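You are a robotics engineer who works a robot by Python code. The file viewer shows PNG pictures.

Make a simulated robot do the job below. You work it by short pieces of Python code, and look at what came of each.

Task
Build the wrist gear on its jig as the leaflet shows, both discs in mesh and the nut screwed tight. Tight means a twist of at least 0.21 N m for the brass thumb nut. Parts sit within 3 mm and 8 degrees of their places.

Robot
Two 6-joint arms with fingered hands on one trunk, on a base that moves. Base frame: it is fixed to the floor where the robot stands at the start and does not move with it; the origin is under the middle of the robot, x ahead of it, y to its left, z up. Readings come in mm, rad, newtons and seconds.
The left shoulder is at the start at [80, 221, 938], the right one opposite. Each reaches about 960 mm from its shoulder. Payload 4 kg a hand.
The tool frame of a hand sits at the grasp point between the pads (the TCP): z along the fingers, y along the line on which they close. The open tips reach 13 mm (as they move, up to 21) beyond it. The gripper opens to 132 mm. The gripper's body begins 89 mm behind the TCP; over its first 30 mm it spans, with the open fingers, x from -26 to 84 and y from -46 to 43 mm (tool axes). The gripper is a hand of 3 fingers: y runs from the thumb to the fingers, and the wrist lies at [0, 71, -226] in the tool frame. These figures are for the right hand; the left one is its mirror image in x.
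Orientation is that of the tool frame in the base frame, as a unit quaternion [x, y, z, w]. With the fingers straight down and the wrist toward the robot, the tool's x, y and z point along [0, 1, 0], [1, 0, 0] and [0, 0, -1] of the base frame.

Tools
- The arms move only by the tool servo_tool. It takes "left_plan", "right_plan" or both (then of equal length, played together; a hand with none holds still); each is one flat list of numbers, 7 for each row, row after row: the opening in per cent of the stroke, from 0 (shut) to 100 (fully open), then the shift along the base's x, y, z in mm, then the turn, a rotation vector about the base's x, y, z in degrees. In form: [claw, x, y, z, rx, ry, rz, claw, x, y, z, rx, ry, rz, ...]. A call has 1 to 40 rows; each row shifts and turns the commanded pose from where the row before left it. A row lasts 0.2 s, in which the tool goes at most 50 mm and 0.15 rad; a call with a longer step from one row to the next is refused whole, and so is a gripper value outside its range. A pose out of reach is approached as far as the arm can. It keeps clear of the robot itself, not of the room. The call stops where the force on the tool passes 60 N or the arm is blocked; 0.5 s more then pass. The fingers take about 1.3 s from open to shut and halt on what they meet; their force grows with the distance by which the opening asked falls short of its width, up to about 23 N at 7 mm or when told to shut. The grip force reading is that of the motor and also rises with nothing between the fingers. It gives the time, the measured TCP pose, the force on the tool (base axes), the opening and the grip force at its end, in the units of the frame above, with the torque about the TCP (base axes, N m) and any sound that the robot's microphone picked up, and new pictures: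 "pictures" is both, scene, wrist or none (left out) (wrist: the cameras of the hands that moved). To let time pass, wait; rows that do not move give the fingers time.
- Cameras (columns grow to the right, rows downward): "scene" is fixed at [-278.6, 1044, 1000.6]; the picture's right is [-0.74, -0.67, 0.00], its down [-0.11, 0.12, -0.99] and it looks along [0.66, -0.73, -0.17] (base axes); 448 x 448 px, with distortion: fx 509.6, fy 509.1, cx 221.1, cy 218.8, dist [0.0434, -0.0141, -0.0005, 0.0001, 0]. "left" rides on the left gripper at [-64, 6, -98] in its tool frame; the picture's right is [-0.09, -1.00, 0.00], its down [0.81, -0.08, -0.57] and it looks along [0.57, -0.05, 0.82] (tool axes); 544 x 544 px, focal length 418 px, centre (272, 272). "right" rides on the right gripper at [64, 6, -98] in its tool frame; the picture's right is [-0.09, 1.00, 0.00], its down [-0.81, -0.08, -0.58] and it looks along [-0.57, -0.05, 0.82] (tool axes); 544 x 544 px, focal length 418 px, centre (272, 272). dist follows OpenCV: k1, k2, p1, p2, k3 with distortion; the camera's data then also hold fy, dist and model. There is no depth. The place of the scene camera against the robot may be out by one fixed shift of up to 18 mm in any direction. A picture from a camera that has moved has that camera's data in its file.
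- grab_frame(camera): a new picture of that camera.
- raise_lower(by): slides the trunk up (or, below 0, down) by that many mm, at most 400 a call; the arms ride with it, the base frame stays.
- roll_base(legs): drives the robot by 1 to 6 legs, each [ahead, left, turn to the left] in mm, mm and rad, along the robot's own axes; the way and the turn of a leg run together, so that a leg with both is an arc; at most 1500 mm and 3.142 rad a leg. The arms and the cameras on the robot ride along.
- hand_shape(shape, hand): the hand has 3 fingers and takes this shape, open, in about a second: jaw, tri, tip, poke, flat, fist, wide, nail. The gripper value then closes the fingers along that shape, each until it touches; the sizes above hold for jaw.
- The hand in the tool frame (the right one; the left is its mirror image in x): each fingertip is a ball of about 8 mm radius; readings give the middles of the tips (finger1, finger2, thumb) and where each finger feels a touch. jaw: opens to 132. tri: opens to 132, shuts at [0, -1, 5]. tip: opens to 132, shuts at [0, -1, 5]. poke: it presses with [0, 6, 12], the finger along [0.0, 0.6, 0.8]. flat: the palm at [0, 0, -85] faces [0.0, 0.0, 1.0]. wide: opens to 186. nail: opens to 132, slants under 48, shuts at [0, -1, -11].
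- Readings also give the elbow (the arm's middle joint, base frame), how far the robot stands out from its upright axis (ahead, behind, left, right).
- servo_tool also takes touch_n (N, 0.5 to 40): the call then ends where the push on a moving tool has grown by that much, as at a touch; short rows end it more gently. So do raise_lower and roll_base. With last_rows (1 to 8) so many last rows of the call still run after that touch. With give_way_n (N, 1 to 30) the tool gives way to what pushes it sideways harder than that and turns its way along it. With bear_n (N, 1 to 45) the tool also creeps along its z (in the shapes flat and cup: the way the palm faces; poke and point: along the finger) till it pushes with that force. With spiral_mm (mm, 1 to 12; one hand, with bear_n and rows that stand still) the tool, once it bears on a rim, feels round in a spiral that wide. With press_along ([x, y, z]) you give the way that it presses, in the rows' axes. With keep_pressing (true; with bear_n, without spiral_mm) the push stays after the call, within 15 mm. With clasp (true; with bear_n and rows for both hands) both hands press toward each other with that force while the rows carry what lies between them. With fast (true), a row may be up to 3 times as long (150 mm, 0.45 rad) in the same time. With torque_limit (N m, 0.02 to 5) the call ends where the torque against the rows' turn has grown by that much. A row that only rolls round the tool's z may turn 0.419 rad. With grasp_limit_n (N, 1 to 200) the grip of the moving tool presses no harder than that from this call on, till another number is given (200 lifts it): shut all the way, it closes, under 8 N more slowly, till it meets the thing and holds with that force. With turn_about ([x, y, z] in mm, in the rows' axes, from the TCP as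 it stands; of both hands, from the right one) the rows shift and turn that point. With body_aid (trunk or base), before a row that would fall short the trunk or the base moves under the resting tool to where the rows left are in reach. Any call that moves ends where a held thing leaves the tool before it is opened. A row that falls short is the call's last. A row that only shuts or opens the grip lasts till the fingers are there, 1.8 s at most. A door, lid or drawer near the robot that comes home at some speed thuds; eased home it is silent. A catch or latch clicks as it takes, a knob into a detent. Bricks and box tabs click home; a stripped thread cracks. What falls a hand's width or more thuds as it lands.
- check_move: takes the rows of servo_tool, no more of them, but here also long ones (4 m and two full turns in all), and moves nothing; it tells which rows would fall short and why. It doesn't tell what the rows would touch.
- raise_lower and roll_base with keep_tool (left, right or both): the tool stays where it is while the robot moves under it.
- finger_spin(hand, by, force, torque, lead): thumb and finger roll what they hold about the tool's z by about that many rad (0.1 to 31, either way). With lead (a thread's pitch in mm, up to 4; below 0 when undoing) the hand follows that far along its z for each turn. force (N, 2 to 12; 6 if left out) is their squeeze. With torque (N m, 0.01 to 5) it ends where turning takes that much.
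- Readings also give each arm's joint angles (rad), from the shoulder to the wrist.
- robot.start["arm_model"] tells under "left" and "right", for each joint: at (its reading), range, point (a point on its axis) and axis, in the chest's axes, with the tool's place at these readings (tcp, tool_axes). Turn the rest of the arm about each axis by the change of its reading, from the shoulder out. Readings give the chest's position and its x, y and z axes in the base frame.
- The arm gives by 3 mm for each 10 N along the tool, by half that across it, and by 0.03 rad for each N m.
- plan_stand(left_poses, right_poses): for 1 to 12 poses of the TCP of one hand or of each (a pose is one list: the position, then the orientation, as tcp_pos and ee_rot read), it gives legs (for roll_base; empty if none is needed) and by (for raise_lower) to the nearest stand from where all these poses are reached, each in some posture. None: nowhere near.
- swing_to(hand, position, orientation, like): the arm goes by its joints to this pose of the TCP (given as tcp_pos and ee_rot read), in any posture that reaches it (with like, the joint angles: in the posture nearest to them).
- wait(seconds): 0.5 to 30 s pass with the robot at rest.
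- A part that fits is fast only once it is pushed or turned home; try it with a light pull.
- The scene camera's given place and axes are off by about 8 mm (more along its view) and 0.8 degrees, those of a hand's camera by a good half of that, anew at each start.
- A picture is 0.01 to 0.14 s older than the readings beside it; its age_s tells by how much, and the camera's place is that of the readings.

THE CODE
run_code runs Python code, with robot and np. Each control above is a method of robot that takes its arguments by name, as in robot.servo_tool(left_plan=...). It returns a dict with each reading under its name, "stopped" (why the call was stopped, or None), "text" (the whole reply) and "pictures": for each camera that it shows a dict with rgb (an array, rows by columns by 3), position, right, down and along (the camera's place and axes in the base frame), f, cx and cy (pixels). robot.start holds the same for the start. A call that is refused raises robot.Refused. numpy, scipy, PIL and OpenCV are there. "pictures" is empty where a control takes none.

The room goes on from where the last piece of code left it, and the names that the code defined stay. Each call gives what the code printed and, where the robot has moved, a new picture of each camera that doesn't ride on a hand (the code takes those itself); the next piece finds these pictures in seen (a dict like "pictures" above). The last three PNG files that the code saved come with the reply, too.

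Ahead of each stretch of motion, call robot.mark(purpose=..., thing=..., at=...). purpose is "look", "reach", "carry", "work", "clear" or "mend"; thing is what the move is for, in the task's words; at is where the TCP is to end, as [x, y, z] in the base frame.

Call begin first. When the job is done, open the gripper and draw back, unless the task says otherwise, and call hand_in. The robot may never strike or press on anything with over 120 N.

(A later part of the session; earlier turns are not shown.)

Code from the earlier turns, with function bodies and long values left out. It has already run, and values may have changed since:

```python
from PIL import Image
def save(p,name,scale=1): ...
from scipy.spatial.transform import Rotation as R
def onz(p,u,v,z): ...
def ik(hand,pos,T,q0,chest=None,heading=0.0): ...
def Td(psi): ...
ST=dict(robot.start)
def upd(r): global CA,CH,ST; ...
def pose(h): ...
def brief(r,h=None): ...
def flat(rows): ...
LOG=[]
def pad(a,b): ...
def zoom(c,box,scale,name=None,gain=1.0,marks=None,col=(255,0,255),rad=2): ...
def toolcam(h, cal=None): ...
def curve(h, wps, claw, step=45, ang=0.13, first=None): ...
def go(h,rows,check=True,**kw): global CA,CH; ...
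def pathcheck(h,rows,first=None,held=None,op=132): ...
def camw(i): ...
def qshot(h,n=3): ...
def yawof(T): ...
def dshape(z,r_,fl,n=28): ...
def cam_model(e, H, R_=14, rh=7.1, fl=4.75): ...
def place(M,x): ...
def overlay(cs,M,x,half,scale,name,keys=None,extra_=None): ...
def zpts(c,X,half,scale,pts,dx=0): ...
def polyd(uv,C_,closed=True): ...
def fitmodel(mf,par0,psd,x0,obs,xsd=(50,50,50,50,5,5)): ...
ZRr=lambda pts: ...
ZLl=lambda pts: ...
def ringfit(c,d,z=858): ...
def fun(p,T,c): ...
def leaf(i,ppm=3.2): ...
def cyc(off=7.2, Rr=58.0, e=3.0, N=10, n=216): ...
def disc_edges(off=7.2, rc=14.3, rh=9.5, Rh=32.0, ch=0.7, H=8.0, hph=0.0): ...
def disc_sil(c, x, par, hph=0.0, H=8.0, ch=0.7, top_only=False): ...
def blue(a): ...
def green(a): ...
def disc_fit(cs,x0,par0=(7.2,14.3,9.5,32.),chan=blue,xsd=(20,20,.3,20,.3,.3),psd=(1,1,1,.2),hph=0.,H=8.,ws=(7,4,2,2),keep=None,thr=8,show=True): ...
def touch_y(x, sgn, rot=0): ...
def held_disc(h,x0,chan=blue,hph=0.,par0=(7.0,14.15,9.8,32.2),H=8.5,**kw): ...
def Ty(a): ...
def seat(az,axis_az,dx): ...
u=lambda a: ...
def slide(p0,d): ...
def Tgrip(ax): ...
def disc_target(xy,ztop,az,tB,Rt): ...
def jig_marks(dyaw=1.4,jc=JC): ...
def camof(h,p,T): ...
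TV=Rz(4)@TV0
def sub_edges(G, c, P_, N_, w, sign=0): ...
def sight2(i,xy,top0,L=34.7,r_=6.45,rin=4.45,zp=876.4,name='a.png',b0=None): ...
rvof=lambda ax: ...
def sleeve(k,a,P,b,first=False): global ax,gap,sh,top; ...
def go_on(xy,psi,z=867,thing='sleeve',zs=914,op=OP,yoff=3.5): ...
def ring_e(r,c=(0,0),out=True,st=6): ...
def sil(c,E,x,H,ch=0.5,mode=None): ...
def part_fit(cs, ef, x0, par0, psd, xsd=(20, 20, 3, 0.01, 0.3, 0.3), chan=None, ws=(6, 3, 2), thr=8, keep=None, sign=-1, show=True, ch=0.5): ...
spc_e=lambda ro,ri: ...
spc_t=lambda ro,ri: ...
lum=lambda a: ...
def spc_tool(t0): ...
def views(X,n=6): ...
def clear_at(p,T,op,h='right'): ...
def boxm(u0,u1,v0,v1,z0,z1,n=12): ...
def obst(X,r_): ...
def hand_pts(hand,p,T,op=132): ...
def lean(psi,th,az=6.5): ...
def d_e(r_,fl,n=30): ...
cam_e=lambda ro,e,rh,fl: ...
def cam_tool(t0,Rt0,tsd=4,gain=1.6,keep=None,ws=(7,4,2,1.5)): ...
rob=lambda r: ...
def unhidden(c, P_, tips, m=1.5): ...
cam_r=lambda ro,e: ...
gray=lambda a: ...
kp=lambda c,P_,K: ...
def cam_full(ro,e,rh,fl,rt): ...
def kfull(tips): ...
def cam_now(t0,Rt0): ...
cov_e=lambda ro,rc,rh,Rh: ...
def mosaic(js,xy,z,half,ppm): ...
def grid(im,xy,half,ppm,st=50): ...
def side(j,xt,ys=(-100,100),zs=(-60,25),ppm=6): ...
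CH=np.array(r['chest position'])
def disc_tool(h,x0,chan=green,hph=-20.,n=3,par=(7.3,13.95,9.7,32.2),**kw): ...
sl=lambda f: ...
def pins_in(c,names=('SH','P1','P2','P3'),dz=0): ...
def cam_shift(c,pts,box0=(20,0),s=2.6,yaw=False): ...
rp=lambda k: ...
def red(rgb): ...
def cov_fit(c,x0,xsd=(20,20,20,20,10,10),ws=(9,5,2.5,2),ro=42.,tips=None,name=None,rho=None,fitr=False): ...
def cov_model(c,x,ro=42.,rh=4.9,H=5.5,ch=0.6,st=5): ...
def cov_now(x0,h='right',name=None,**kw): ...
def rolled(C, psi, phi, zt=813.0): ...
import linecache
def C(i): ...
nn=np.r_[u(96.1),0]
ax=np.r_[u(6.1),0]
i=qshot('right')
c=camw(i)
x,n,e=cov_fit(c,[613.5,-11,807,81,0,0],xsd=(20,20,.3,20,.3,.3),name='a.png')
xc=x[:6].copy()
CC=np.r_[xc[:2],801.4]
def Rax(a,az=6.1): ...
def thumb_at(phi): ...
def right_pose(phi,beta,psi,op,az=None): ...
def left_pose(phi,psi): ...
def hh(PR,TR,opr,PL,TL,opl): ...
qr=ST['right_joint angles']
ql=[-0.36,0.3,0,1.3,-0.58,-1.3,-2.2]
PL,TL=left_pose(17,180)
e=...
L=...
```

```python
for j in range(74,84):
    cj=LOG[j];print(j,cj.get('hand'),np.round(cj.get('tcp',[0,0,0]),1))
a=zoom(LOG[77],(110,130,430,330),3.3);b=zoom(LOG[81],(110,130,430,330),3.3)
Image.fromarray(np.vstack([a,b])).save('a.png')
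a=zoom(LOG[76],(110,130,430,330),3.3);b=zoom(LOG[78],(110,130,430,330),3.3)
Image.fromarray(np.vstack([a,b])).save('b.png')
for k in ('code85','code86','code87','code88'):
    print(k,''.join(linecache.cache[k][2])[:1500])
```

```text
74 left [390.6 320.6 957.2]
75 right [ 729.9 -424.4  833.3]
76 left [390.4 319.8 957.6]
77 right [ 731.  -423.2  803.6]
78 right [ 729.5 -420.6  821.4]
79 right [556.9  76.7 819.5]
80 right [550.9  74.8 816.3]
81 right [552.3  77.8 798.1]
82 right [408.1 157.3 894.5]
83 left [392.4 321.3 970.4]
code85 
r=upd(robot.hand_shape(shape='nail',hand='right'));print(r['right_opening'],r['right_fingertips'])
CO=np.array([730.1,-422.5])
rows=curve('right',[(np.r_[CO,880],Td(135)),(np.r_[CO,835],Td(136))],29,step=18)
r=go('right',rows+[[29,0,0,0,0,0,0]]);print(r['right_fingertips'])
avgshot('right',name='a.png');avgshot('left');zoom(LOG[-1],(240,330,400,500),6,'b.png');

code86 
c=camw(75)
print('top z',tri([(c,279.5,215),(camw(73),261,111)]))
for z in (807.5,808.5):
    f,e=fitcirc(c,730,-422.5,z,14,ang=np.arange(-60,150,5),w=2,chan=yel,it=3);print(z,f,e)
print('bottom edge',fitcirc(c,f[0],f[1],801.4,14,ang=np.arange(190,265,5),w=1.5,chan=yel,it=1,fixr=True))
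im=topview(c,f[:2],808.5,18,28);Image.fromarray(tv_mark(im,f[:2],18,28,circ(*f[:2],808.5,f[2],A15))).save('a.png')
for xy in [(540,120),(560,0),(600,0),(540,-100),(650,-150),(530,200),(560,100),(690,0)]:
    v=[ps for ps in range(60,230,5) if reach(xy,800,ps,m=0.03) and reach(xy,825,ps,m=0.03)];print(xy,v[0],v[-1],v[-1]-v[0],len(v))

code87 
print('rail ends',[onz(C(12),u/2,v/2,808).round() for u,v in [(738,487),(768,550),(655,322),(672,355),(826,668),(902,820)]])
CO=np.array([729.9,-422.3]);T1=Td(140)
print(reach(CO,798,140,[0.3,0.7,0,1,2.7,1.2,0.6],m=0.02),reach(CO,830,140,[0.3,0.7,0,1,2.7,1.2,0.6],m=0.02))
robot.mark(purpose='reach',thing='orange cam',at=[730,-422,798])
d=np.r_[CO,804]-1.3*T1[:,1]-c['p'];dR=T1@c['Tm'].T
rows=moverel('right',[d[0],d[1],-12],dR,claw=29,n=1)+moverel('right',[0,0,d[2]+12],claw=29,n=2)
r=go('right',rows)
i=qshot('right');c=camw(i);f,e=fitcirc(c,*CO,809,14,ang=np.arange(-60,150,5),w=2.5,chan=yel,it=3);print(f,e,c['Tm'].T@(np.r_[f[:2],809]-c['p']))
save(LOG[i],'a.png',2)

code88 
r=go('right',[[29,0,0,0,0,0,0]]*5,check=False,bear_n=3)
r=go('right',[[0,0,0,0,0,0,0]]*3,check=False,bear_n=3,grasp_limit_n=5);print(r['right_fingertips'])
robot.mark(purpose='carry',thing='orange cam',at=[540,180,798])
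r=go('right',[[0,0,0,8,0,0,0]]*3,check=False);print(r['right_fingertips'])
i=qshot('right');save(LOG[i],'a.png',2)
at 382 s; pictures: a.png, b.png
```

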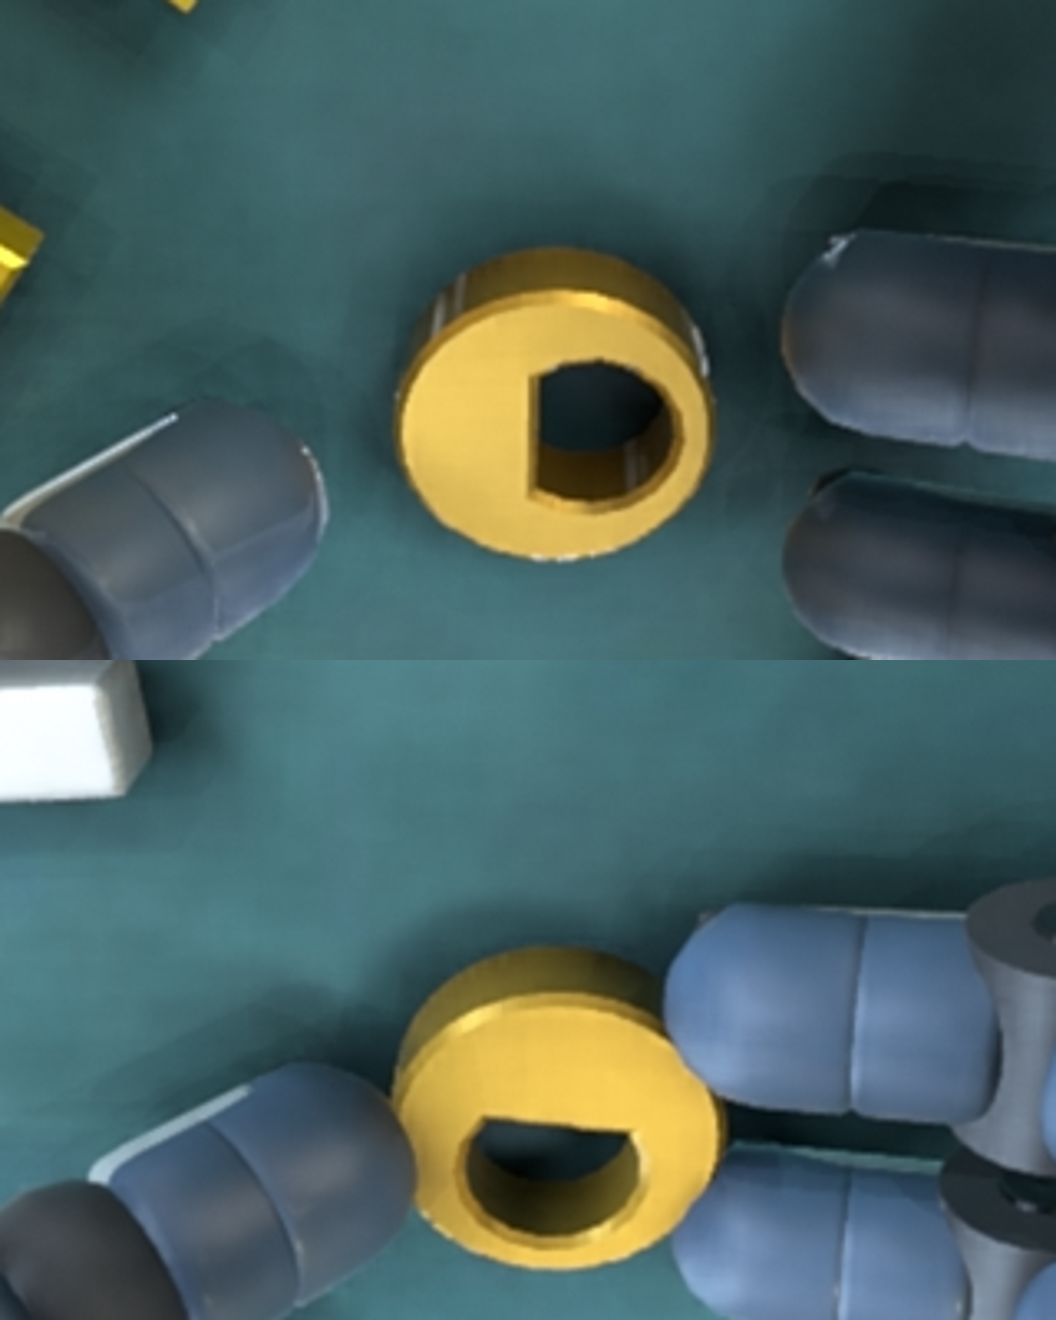

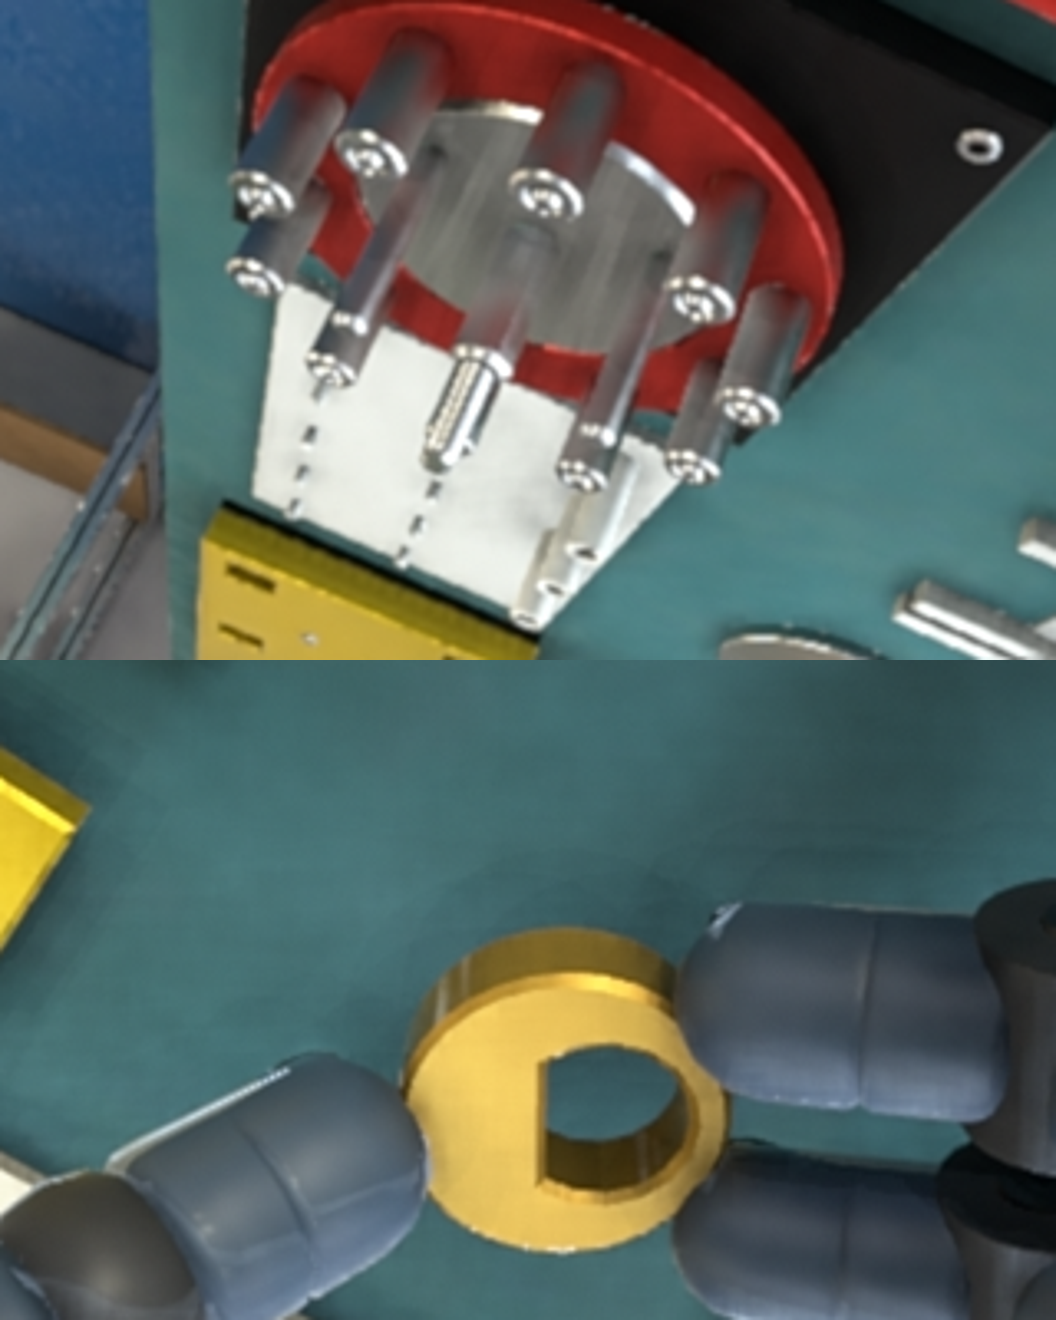

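```python
save(LOG[77],'a.png',2);save(LOG[81],'b.png',2)
tc=toolcam('right')
def tray_(uu,vv,x0):
    d=np.array(tc['along'])+np.array(tc['right'])*(uu-tc['cx'])/tc['f']+np.array(tc['down'])*(vv-tc['cy'])/tc['f'];o=np.array(tc['position']);return (o+d*(x0-o[0])/d[0]).round(1)
print('tri shut: thumb tip',tray_(463/2,497/2,0),'joint',tray_(357/2,578/2,0),'mid joint',tray_(90/2,680/2,9))
print('tri shut: finger tip',tray_(622/2,422/2,12),'joint',tray_(776/2,404/2,20),'mid joint',tray_(1012/2,528/2,22))
```

```text
tri shut: thumb tip [  0.  -13.7   5. ] joint [  0.  -26.7 -13.9] mid joint [  9.  -48.2 -40.7]
tri shut: finger tip [12.  11.   2.3] joint [ 20.   28.8 -11.8] mid joint [ 22.   42.1 -43.4]
at 382 s; pictures: a.png, b.png
```

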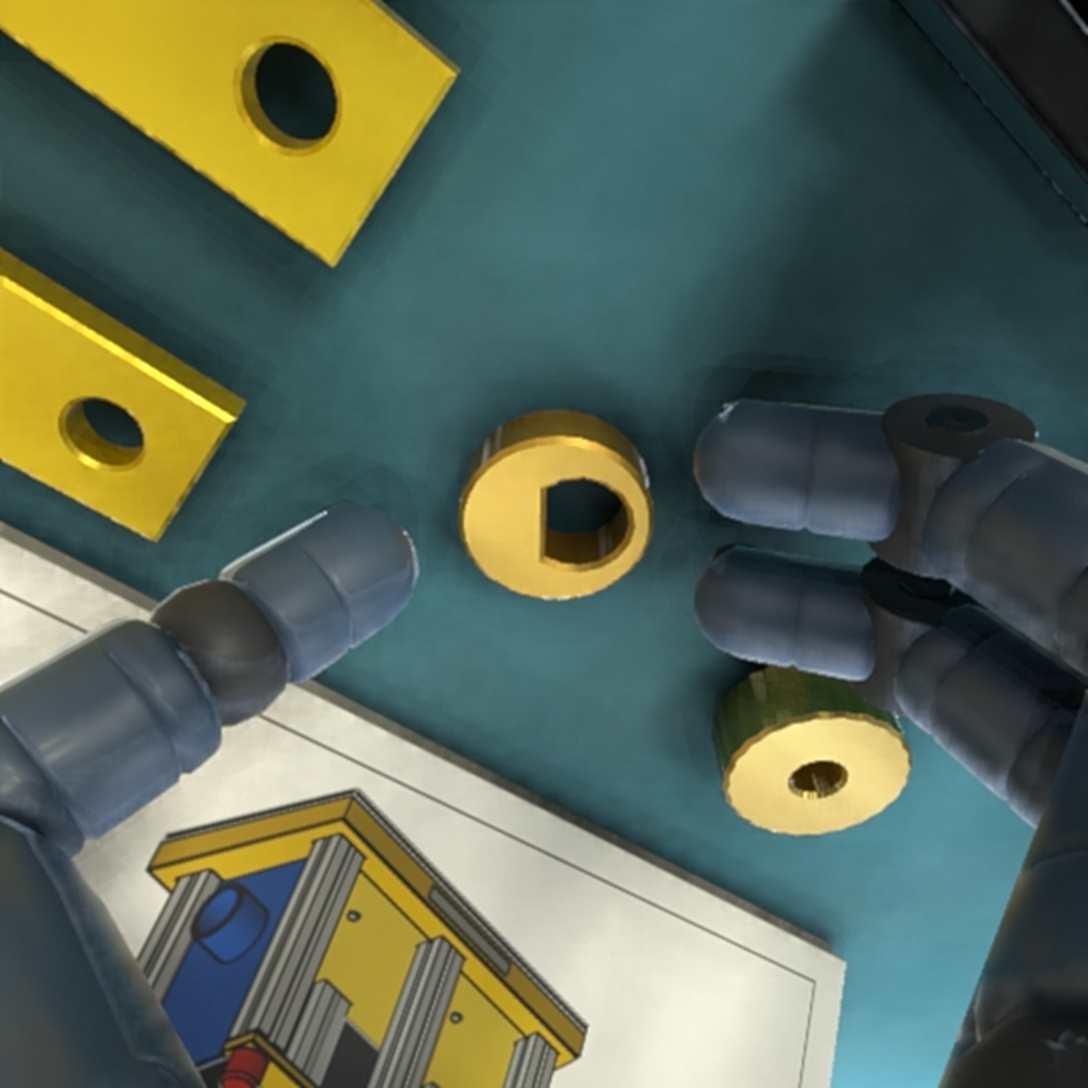

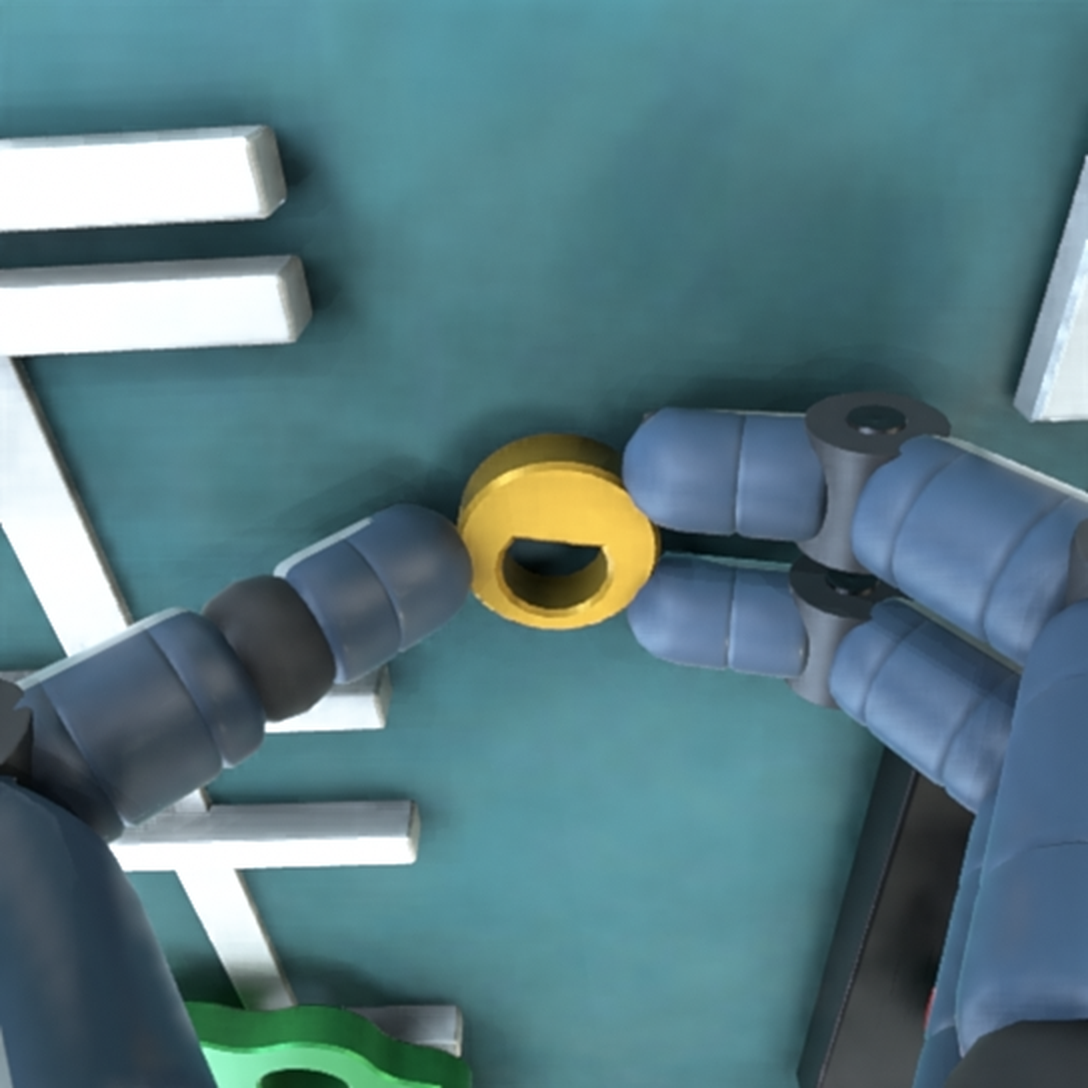

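```python
print('nail: thumb tip',tray_(412/2,562/2,0),'joint',tray_(268/2,647/2,0))
print('nail: finger tip',tray_(683/2,470/2,12),'joint',tray_(877/2,421/2,20.5),'nail corner',tray_(728/2,406/2,17),tray_(725/2,552/2,-7),'tip77',tray_(757/2,463/2,12))
def right_pose(phi,beta,psi,op,zt=-11.):
    T=Rax(beta,psi-90)@Td(psi);return thumb_at(phi)-T@np.array([0,-(op/2+9),zt]),T
def both(wl,wr,cl,cr,step=45):
    a=curve('left',wl,cl,step=step);b=curve('right',wr,cr,step=step);return pad(a,b)
for zt,op,beta in ((-11,12,17),(-11,6,22),(3.8,6,22)):
  for phi in (15,18,22):
    PL,TL=left_pose(phi,180);PR,TR=right_pose(phi,beta,106,op,zt)
    a,b=both([(PL+[-40,120,110],R.from_rotvec(0.7*R.from_matrix(TL@TV.T).as_rotvec()).as_matrix()@TV),(PL+[0,12,45],TL),(PL,TL)],[(PR,TR)],76,op/1.32)
    print(zt,op,beta,phi,robot.check_move(left_plan=flat(a),right_plan=flat(b))['text'][:330].replace('\n',' | '))
```

```text
nail: thumb tip [  0.  -19.5 -11.1] joint [  0.  -35.5 -26.9]
nail: finger tip [ 12.   17.6 -12.2] joint [ 20.5  38.4 -19.1] nail corner [17.  24.3 -5.4] [-7.  24.9 -4.6] tip77 [ 12.   27.  -11.9]
-11 12 17 15 every row is in reach | left fingertips at the last pose, as now bent (base frame): [[548.0, -2.0, 806.0], [549.0, -25.0, 812.0], [679.0, -13.0, 815.0]] | right fingertips at the last pose, as now bent (base frame): [[597.0, -33.0, 825.0], [620.0, -27.0, 824.0], [615.0, -53.0, 817.0]]
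-11 12 17 18 every row is in reach | left fingertips at the last pose, as now bent (base frame): [[548.0, -2.0, 807.0], [549.0, -25.0, 815.0], [678.0, -12.0, 818.0]] | right fingertips at the last pose, as now bent (base frame): [[596.0, -31.0, 829.0], [620.0, -25.0, 829.0], [615.0, -52.0, 822.0]]
-11 12 17 22 every row is in reach | left fingertips at the last pose, as now bent (base frame): [[548.0, -2.0, 809.0], [548.0, -24.0, 818.0], [678.0, -11.0, 821.0]] | right fingertips at the last pose, as now bent (base frame): [[596.0, -29.0, 835.0], [620.0, -23.0, 835.0], [615.0, -50.0, 828.0]]
-11 6 22 15 every row is in reach | left fingertips at the last pose, as now bent (base frame): [[548.0, -2.0, 806.0], [549.0, -25.0, 812.0], [679.0, -13.0, 815.0]] | right fingertips at the last pose, as now bent (base frame): [[597.0, -35.0, 826.0], [621.0, -29.0, 826.0], [615.0, -55.0, 816.0]]
-11 6 22 18 every row is in reach | left fingertips at the last pose, as now bent (base frame): [[548.0, -2.0, 807.0], [549.0, -25.0, 815.0], [678.0, -12.0, 818.0]] | right fingertips at the last pose, as now bent (base frame): [[597.0, -34.0, 831.0], [620.0, -28.0, 830.0], [615.0, -53.0, 821.0]]
-11 6 22 22 every row is in reach | left fingertips at the last pose, as now bent (base frame): [[548.0, -2.0, 809.0], [548.0, -24.0, 818.0], [678.0, -11.0, 821.0]] | right fingertips at the last pose, as now bent (base frame): [[597.0, -31.0, 837.0], [620.0, -26.0, 836.0], [615.0, -51.0, 827.0]]
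3.8 6 22 15 every row is in reach | left fingertips at the last pose, as now bent (base frame): [[548.0, -2.0, 806.0], [549.0, -25.0, 812.0], [679.0, -13.0, 815.0]] | right fingertips at the last pose, as now bent (base frame): [[599.0, -40.0, 840.0], [622.0, -34.0, 840.0], [617.0, -60.0, 830.0]]
3.8 6 22 18 every row is in reach | left fingertips at the last pose, as now bent (base frame): [[548.0, -2.0, 807.0], [549.0, -25.0, 815.0], [678.0, -12.0, 818.0]] | right fingertips at the last pose, as now bent (base frame): [[599.0, -39.0, 844.0], [622.0, -33.0, 844.0], [617.0, -59.0, 835.0]]
3.8 6 22 22 every row is in reach | left fingertips at the last pose, as now bent (base frame): [[548.0, -2.0, 809.0], [548.0, -24.0, 818.0], [678.0, -11.0, 821.0]] | right fingertips at the last pose, as now bent (base frame): [[598.0, -37.0, 850.0], [622.0, -31.0, 850.0], [617.0, -57.0, 841.0]]
at 389 s; pictures: scene
```

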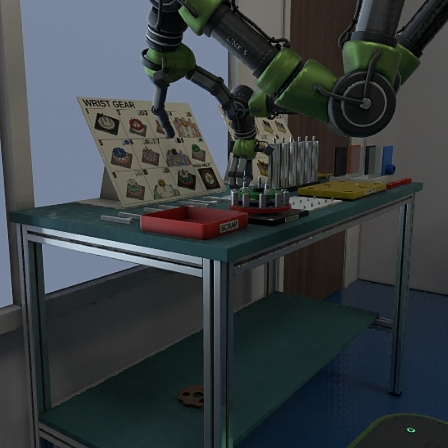

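```python
r=upd(robot.wait(seconds=0.5));brief(r);print(ST['right_fingertips'],r.get('right_touch'))
i=qshot('right',2);c=camw(i);x,n,e=cov_fit(c,xc,xsd=(20,20,.3,20,.3,.3));print(x.round(2),n,e)
xc=x[:6].copy();CC=np.r_[xc[:2],801.4];PHI=21.
def left_pose(phi,psi,cc=None):
    cc=CC if cc is None else cc
    Rm=Rax(-phi);piv=cc+42*nn+[0,0,4.4]
    Tl=Rm@Td(psi)@R.from_rotvec([np.radians(0.6),0,0]).as_matrix()
    return piv+Rm@(cc+[0,0,5.2]-piv)+[0,0,0.25],Tl
PL,TL=left_pose(PHI,180)
print('left final',PL.round(1),[ (PL+TL@np.array(t)).round(1) for t in ((-12,48,5),(12,48,5),(0,-50,4))])
def rpose(th,beta,op=10.5,psi=106):
    T=Rax(beta,psi-90)@Td(psi);return th-T@np.array([0,-(op/2+9),4.0]),T
P1,T1=rpose(CC-53*nn+[0,0,12.5],16.5)
pl,Tl=pose('left')
mid=lambda s:R.from_rotvec(s*R.from_matrix(TL@Tl.T).as_rotvec()).as_matrix()@Tl
rl=curve('left',[(np.array([510,185,955.]),mid(0.55)),(PL-60*TL[:,2],TL),(PL-22*TL[:,2],TL)],lambda s:86-12*min(1,2*s),step=42)
pr,Tr=pose('right')
rr=curve('right',[((pr+P1)/2+[0,-3,4],Rax(14,16)@Td(106)),(P1,T1)],8,step=6)
rl,rr=pad(rl,rr);print(np.round(rr,1));print(len(rl))
print(robot.check_move(left_plan=flat(rl),right_plan=flat(rr))['text'])
pathcheck('left',rl,op=100)
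```

```text
t 391.5 stopped None
  left pos [ 397.3  356.  1006.2] yaw 200.1 z [-0.079 -0.554 -0.829] F [0.1, -0.9, -0.9] M [0.03, 0.02, -0.01] open 115.0 gf 0.1 q [ 0.72  0.07  0.    2.17  0.56 -1.9  -2.98]
  right pos [624.3 -38.4 821.2] yaw 106.0 z [-0.01   0.174 -0.985] F [2.1, -3.3, 0.5] M [-0.02, -0.03, 0.0] open 19.2 gf 9.7 q [-0.38  0.53  0.    1.03  2.62  1.58  1.69]
[[11.5, 11.5, 2.3], [-12.1, 10.6, 1.9], [0.4, -14.3, 1.6]] [None, None, [5.7, -14.6, 12.0]]
[612.61 -11.61 806.53  81.39  -0.82   0.55   4.61  42.  ] 83 0.389682886585499
left final [612.3  -8.6 821.8] [array([564.7,   0.4, 810.6]), array([564.5, -22.1, 819.2]), array([662.4,  -9.4, 820.5])]
[[ 8.  -1.1 -3.8  2.8  1.1  1.4  0.2]
 [ 8.  -2.2 -4.1  1.3  1.5  1.3  0.2]
 [ 8.  -3.  -3.7 -0.6  1.8  0.8  0.1]
 [ 8.  -3.1 -2.2 -3.   1.5  0.3 -0. ]
 [ 8.   0.   0.   0.   0.   0.   0. ]
 [ 8.   0.   0.   0.   0.   0.   0. ]
 [ 8.   0.   0.   0.   0.   0.   0. ]
 [ 8.   0.   0.   0.   0.   0.   0. ]
 [ 8.   0.   0.   0.   0.   0.   0. ]
 [ 8.   0.   0.   0.   0.   0.   0. ]
 [ 8.   0.   0.   0.   0.   0.   0. ]
 [ 8.   0.   0.   0.   0.   0.   0. ]]
12
every row is in reach
left fingertips at the last pose, as now bent (base frame): [[545.0, 7.0, 829.0], [546.0, -16.0, 838.0], [676.0, -3.0, 842.0]]
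right fingertips at the last pose, as now bent (base frame): [[600.0, -43.0, 823.0], [623.0, -38.0, 822.0], [618.0, -64.0, 815.0]]
[419. 325. 999.] {'leaf': 265, 'chip': 702, 'rack': 499}
[440. 293. 990.] {'leaf': 238, 'chip': 661, 'rack': 462}
[461. 262. 981.] {'leaf': 217, 'chip': 622, 'rack': 426}
[482. 230. 971.] {'leaf': 198, 'chip': 581, 'rack': 390}
[501. 199. 960.] {'leaf': 180, 'chip': 542, 'rack': 355}
[521. 168. 949.] {'leaf': 162, 'chip': 502, 'rack': 320}
[542. 135. 939.] {'leaf': 143, 'chip': 462, 'rack': 284}
[562. 104. 929.] {'leaf': 126, 'chip': 423, 'rack': 250}
[581.  72. 918.] {'leaf': 107, 'chip': 383, 'rack': 215}
[599.  41. 902.] {'leaf': 89, 'chip': 344, 'rack': 182}
[609.  13. 879.] {'leaf': 72, 'chip': 311, 'rack': 153}
[611.  -1. 842.] {'leaf': 54, 'chip': 292, 'rack': 135}
at 394 s; pictures: scene
```

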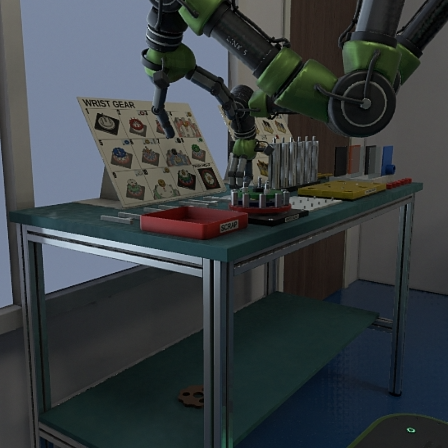

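```python
robot.mark(purpose='mend',thing='steel cover',at=[611,-1,842])
r=upd(robot.servo_tool(left_plan=flat(rl),right_plan=flat(rr)));brief(r);print(ST['right_fingertips'],r.get('right_touch'),ST['left_fingertips'])
iL=qshot('left');iR=qshot('right')
for j,nm in ((iL,'a.png'),(iR,'b.png')):
    c=camw(j);x,n,e=cov_fit(c,xc,xsd=(20,20,20,20,.3,.3));print(x.round(2),n,e,c['p'].round(1));save(c,nm,2)
```

```text
t 398.0 stopped None
  left pos [609.9  -1.8 841.5] yaw 180.6 z [ 0.05  -0.353 -0.934] F [-0.4, -0.1, 0.9] M [0.0, 0.0, -0.01] open 99.3 gf 0.1 q [-0.31  0.23  0.    1.46  0.05 -0.88 -2.71]
  right pos [614.7 -50.7 821. ] yaw 106.0 z [-0.079  0.275 -0.958] F [0.5, 0.3, -1.1] M [0.02, -0.01, -0.01] open 10.7 gf 0.0 q [-0.32  0.51  0.    1.08  2.73  1.6   1.6 ]
[[11.7, 13.3, 4.5], [-12.7, 13.0, 4.5], [0.4, -13.9, 4.1]] None [[-11.6, 57.5, 6.6], [11.6, 57.1, 6.1], [0.3, -57.7, 5.2]]
[611.77 -11.03 807.12  80.58  -0.05  -0.03   4.44  42.  ] 129 0.40447653792399774 [610.5  -1.8 841.9]
[612.32 -11.66 806.88  80.53  -0.75   0.66   4.5   42.  ] 83 0.2272537628125856 [614.5 -50.8 822. ]
at 398 s; pictures: scene, a.png, b.png
```

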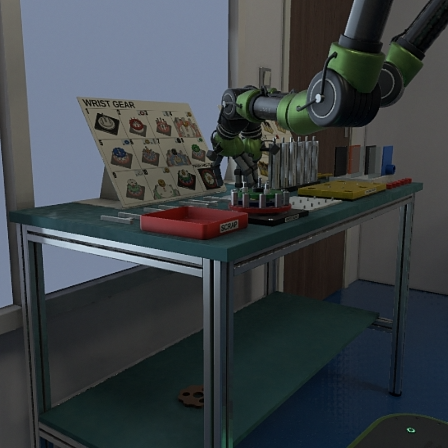

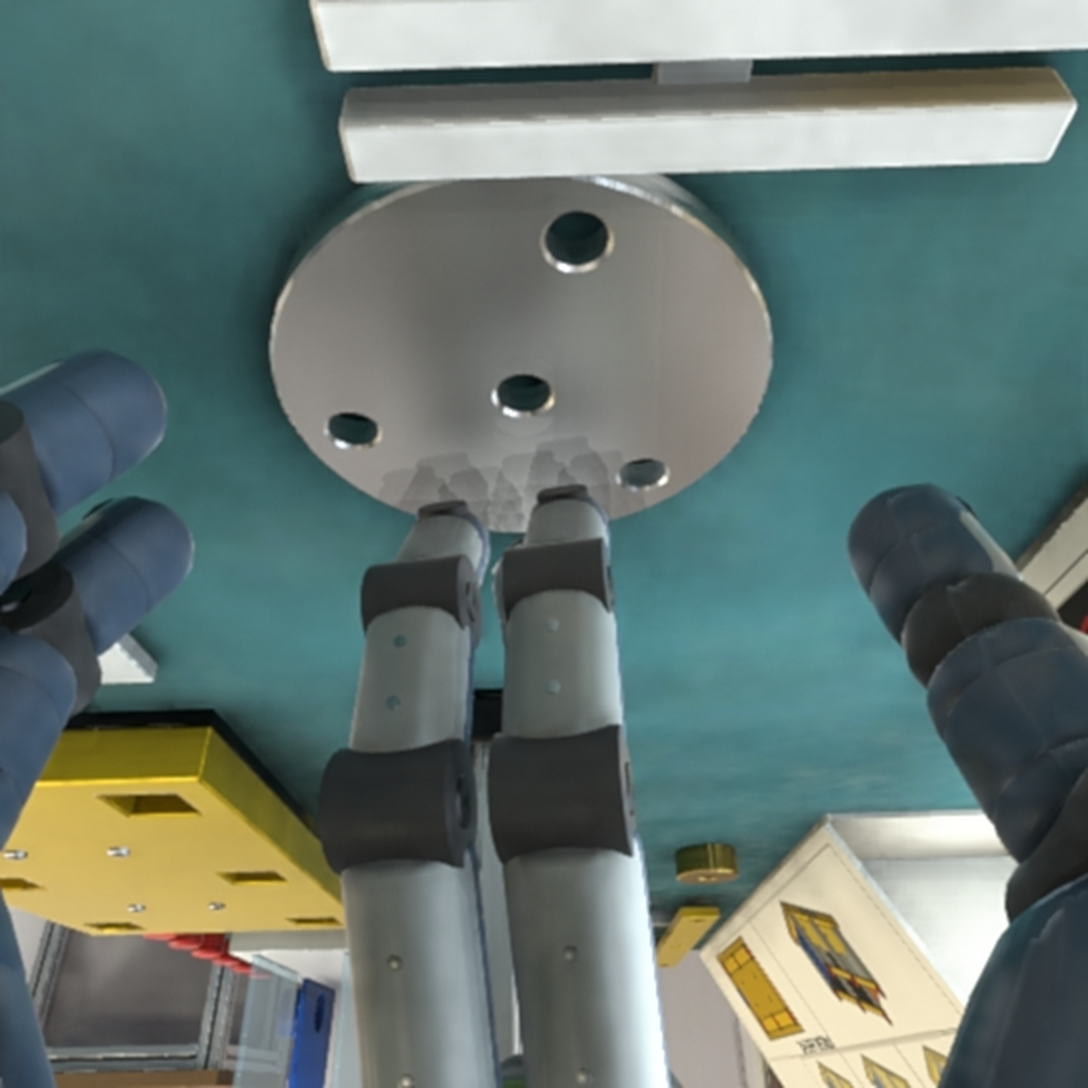

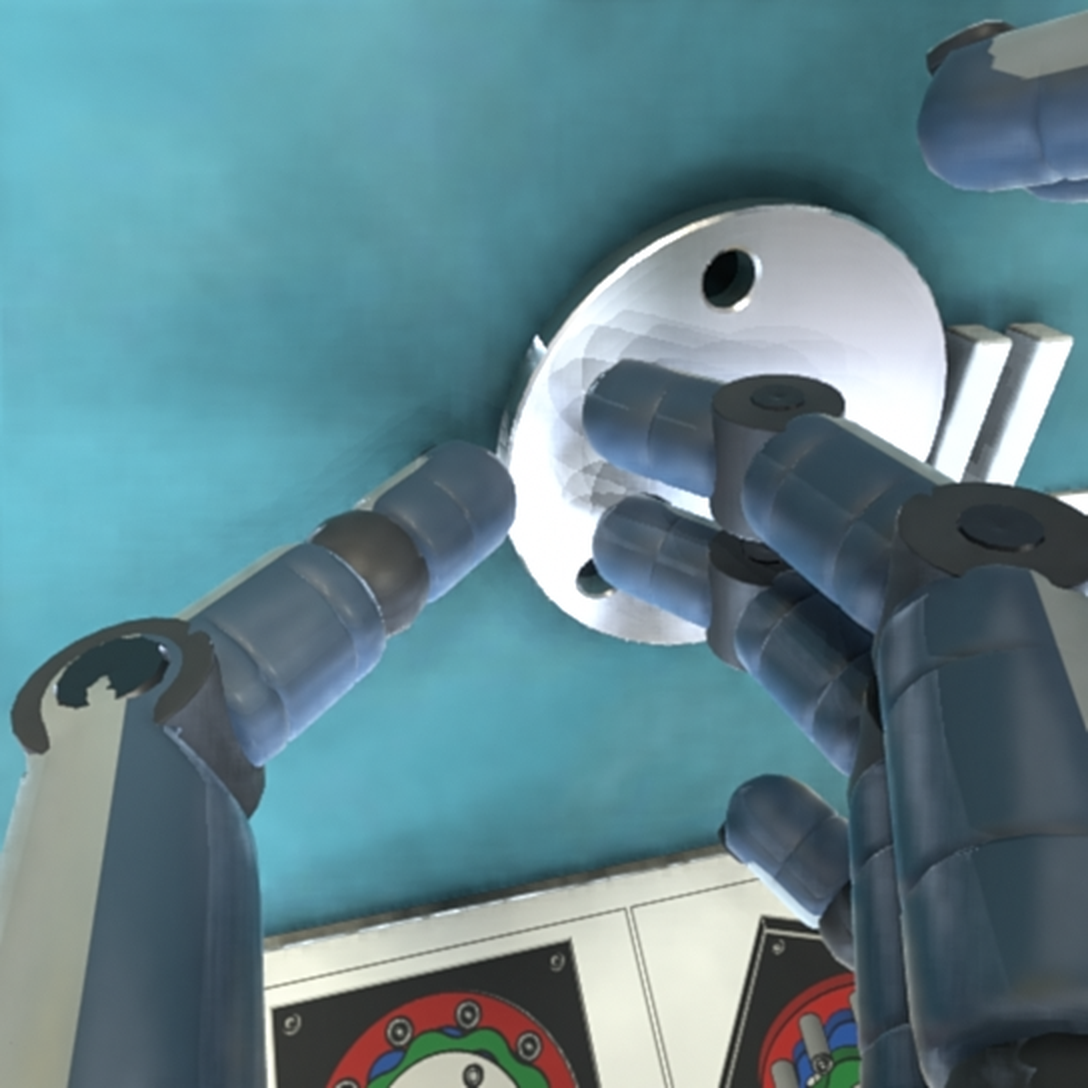

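```python
cL=camw(iL);xL,_,_=cov_fit(cL,xc,xsd=(20,20,20,20,.3,.3))
for uv in ((355,181),(1045,162)):
    X=onz(cL,uv[0]/2,uv[1]/2,xL[2]-5+8);print(X.round(1),'from cover centre',round(float(nn@(X-xL[:3])),2))
PL,TL=left_pose(PHI,180,np.r_[xL[:2],xL[2]-5.0]);PL=PL-0.6*TL[:,2]
dL=PL-cL['p'];rvL=np.degrees(R.from_matrix(TL@cL['Tm'].T).as_rotvec());print(dL.round(1),rvL.round(2))
cR=camw(iR);th=cR['p']+cR['Tm']@np.array([0,-14,4.]);xR,_,_=cov_fit(cR,xc,xsd=(20,20,20,20,.3,.3))
print('thumb',th.round(1),'along',nn@(th-xR[:3]),'side',ax@(th-xR[:3]),'above table',th[2]-xR[2]+5)
side=-float(ax@(th-xR[:3]))
rr=[[8,*(nn*2.2+ax*side),0,0,0],[8,*(nn*0.8),0,0,0],[8,*(nn*2.5),0,0,0],[8,*(nn*2.5),0,0,0]]
rr[0][3]=-4.8;rr[1][3]=-3.0
rl=[[74,*(dL*k),*(rvL*k)] for k in (0.35,0.35,0.2,0.1)]
robot.mark(purpose='mend',thing='steel cover',at=[float(v) for v in PL.round(1)])
r=upd(robot.servo_tool(left_plan=flat(rl),right_plan=flat(rr)));brief(r);print(ST['right_fingertips'],r.get('right_touch'),ST['left_fingertips'],r.get('left_touch'))
iL=qshot('left');iR=qshot('right')
for j,nm in ((iL,'a.png'),(iR,'b.png')):
    c=camw(j);x,n,e=cov_fit(c,xc,xsd=(20,20,20,20,.3,.3));print(x.round(2),n,e,c['p'].round(1));save(c,nm,2)
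```

```text
[587.3  29.3 810.1] from cover centre 42.7
[674.6  38.9 810.1] from cover centre 43.0
[  0.9  -6.  -18.7] [-0.13  0.2   0.02]
thumb [617.9 -62.6 814.2] along -51.285212619828876 side 0.1686970933561298 above table 12.272868508127203
t 399.9 stopped None
  left pos [609.6  -7.6 822.9] yaw 180.6 z [ 0.045 -0.361 -0.931] F [0.1, 0.0, 0.9] M [0.01, 0.01, -0.05] open 99.3 gf 0.1 q [-0.32  0.24  0.    1.39  0.06 -0.82 -2.7 ]
  right pos [613.5 -45.7 818.7] yaw 105.9 z [-0.078  0.269 -0.96 ] F [-1.1, -7.4, 11.3] M [-0.24, 0.01, -0.06] open 10.8 gf 0.1 q [-0.33  0.52  0.    1.06  2.72  1.59  1.62]
[[11.7, 13.3, 4.5], [-12.7, 13.0, 4.5], [-0.9, -15.0, 4.2]] [None, None, [-0.7, -13.9, 13.7]] [[-11.6, 57.5, 6.6], [11.6, 57.1, 6.1], [0.3, -57.7, 5.2]] None
[611.32 -11.37 807.52  80.65  -0.05  -0.1    4.45  42.  ] 122 0.4566943022951989 [610.3  -7.5 823.5]
[611.82 -11.45 806.97  80.63  -0.55   0.69   4.48  42.  ] 81 0.3436984909713238 [613.5 -46.1 818.8]
at 400 s; pictures: scene, a.png, b.png
```

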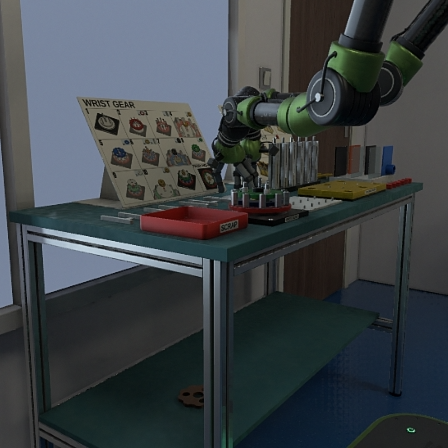

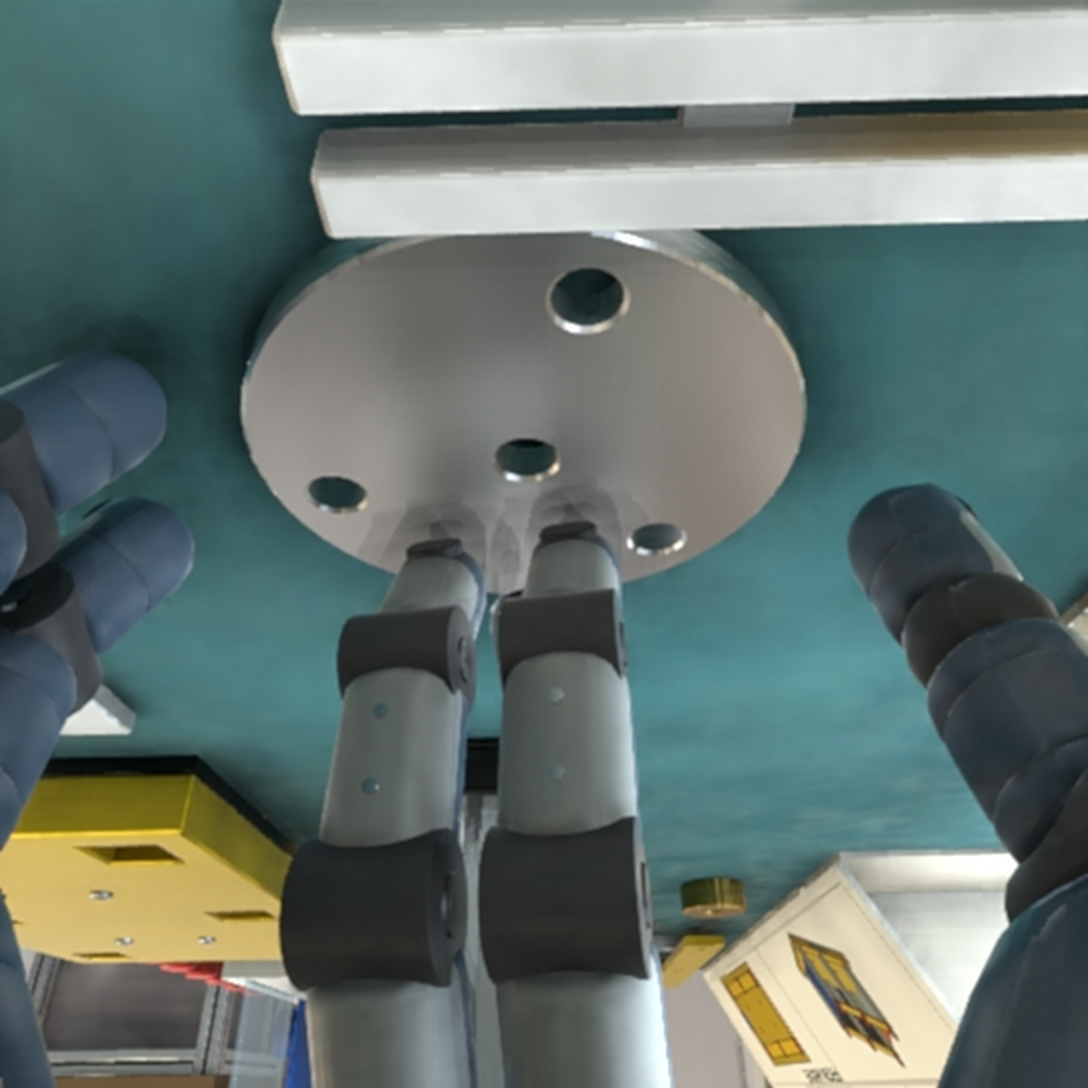

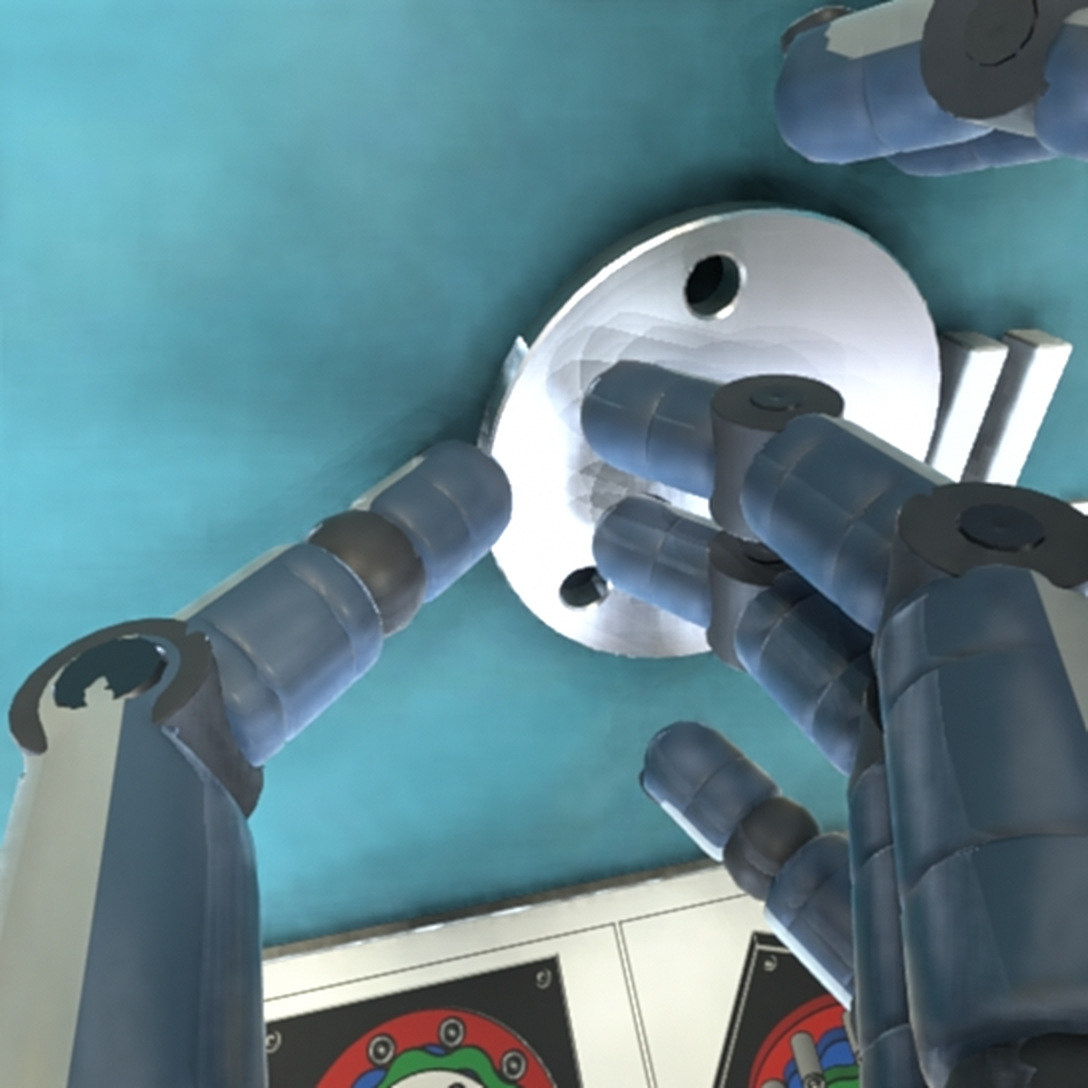

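```python
cR=camw(iR);pr,Tr=cR['p'],cR['Tm']
ne=pr+Tr@np.array([0,-13.9,13.7])
dR=Rax(6.0,16);dp=ne+dR@(pr-ne)-pr;rv=np.degrees(R.from_matrix(dR).as_rotvec())
rr=[[8,*(dp*0.5+nn*1.0),*(rv*0.5)],[8,*(dp*0.5+nn*1.5+[0,0,-1]),*(rv*0.5)],[8,*(nn*2.0+[0,0,-0.7]),0,0,0]]
r=go('right',rr);print(ST['right_fingertips'])
iL=qshot('left');iR=qshot('right')
for j,nm in ((iL,'a.png'),(iR,'b.png')):
    c=camw(j);x,n,e=cov_fit(c,xc);print(x.round(2),n,e,c['p'].round(1));save(c,nm,2)
cR=camw(iR);th=cR['p']+cR['Tm']@np.array(ST['right_fingertips'][2]);print('thumb',th.round(1),'along',nn@(th-x[:3]),'side',ax@(th-x[:3]),'above table',th[2]-801.9)
tt=cR['p']+cR['Tm']@np.array(r['right_touch'][2]);print('touch',tt.round(1),nn@(tt-x[:3]))
```

```text
t 401.2 stopped None
  right pos [615.2 -46.7 818.5] yaw 105.7 z [-0.103  0.36  -0.927] F [-1.4, -14.5, 16.4] M [-0.31, -0.02, -0.04] open 9.5 gf 0.1 q [-0.28  0.52  0.    1.05  2.83  1.57  1.58]
   ['right_touch: [-, -, [-1.0, -13.4, 13.2]]']
[[11.7, 13.3, 4.5], [-12.7, 13.0, 4.5], [0.8, -13.4, 4.3]]
[611.93 -11.08 806.96  80.95   0.14  -0.18   4.46  42.  ] 121 0.4972293851152219 [610.6  -8.1 823.1]
[612.88 -11.04 805.67  80.96  -0.52   0.67   4.49  42.  ] 85 0.2218811474073549 [615.3 -46.8 818.8]
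thumb [617.5 -57.4 809.7] along -46.60545351709742 side -0.34544148943050335 above table 7.838272496654781
touch [618.3 -53.7 801.5] -43.01226327866977
at 401 s; pictures: scene, a.png, b.png
```

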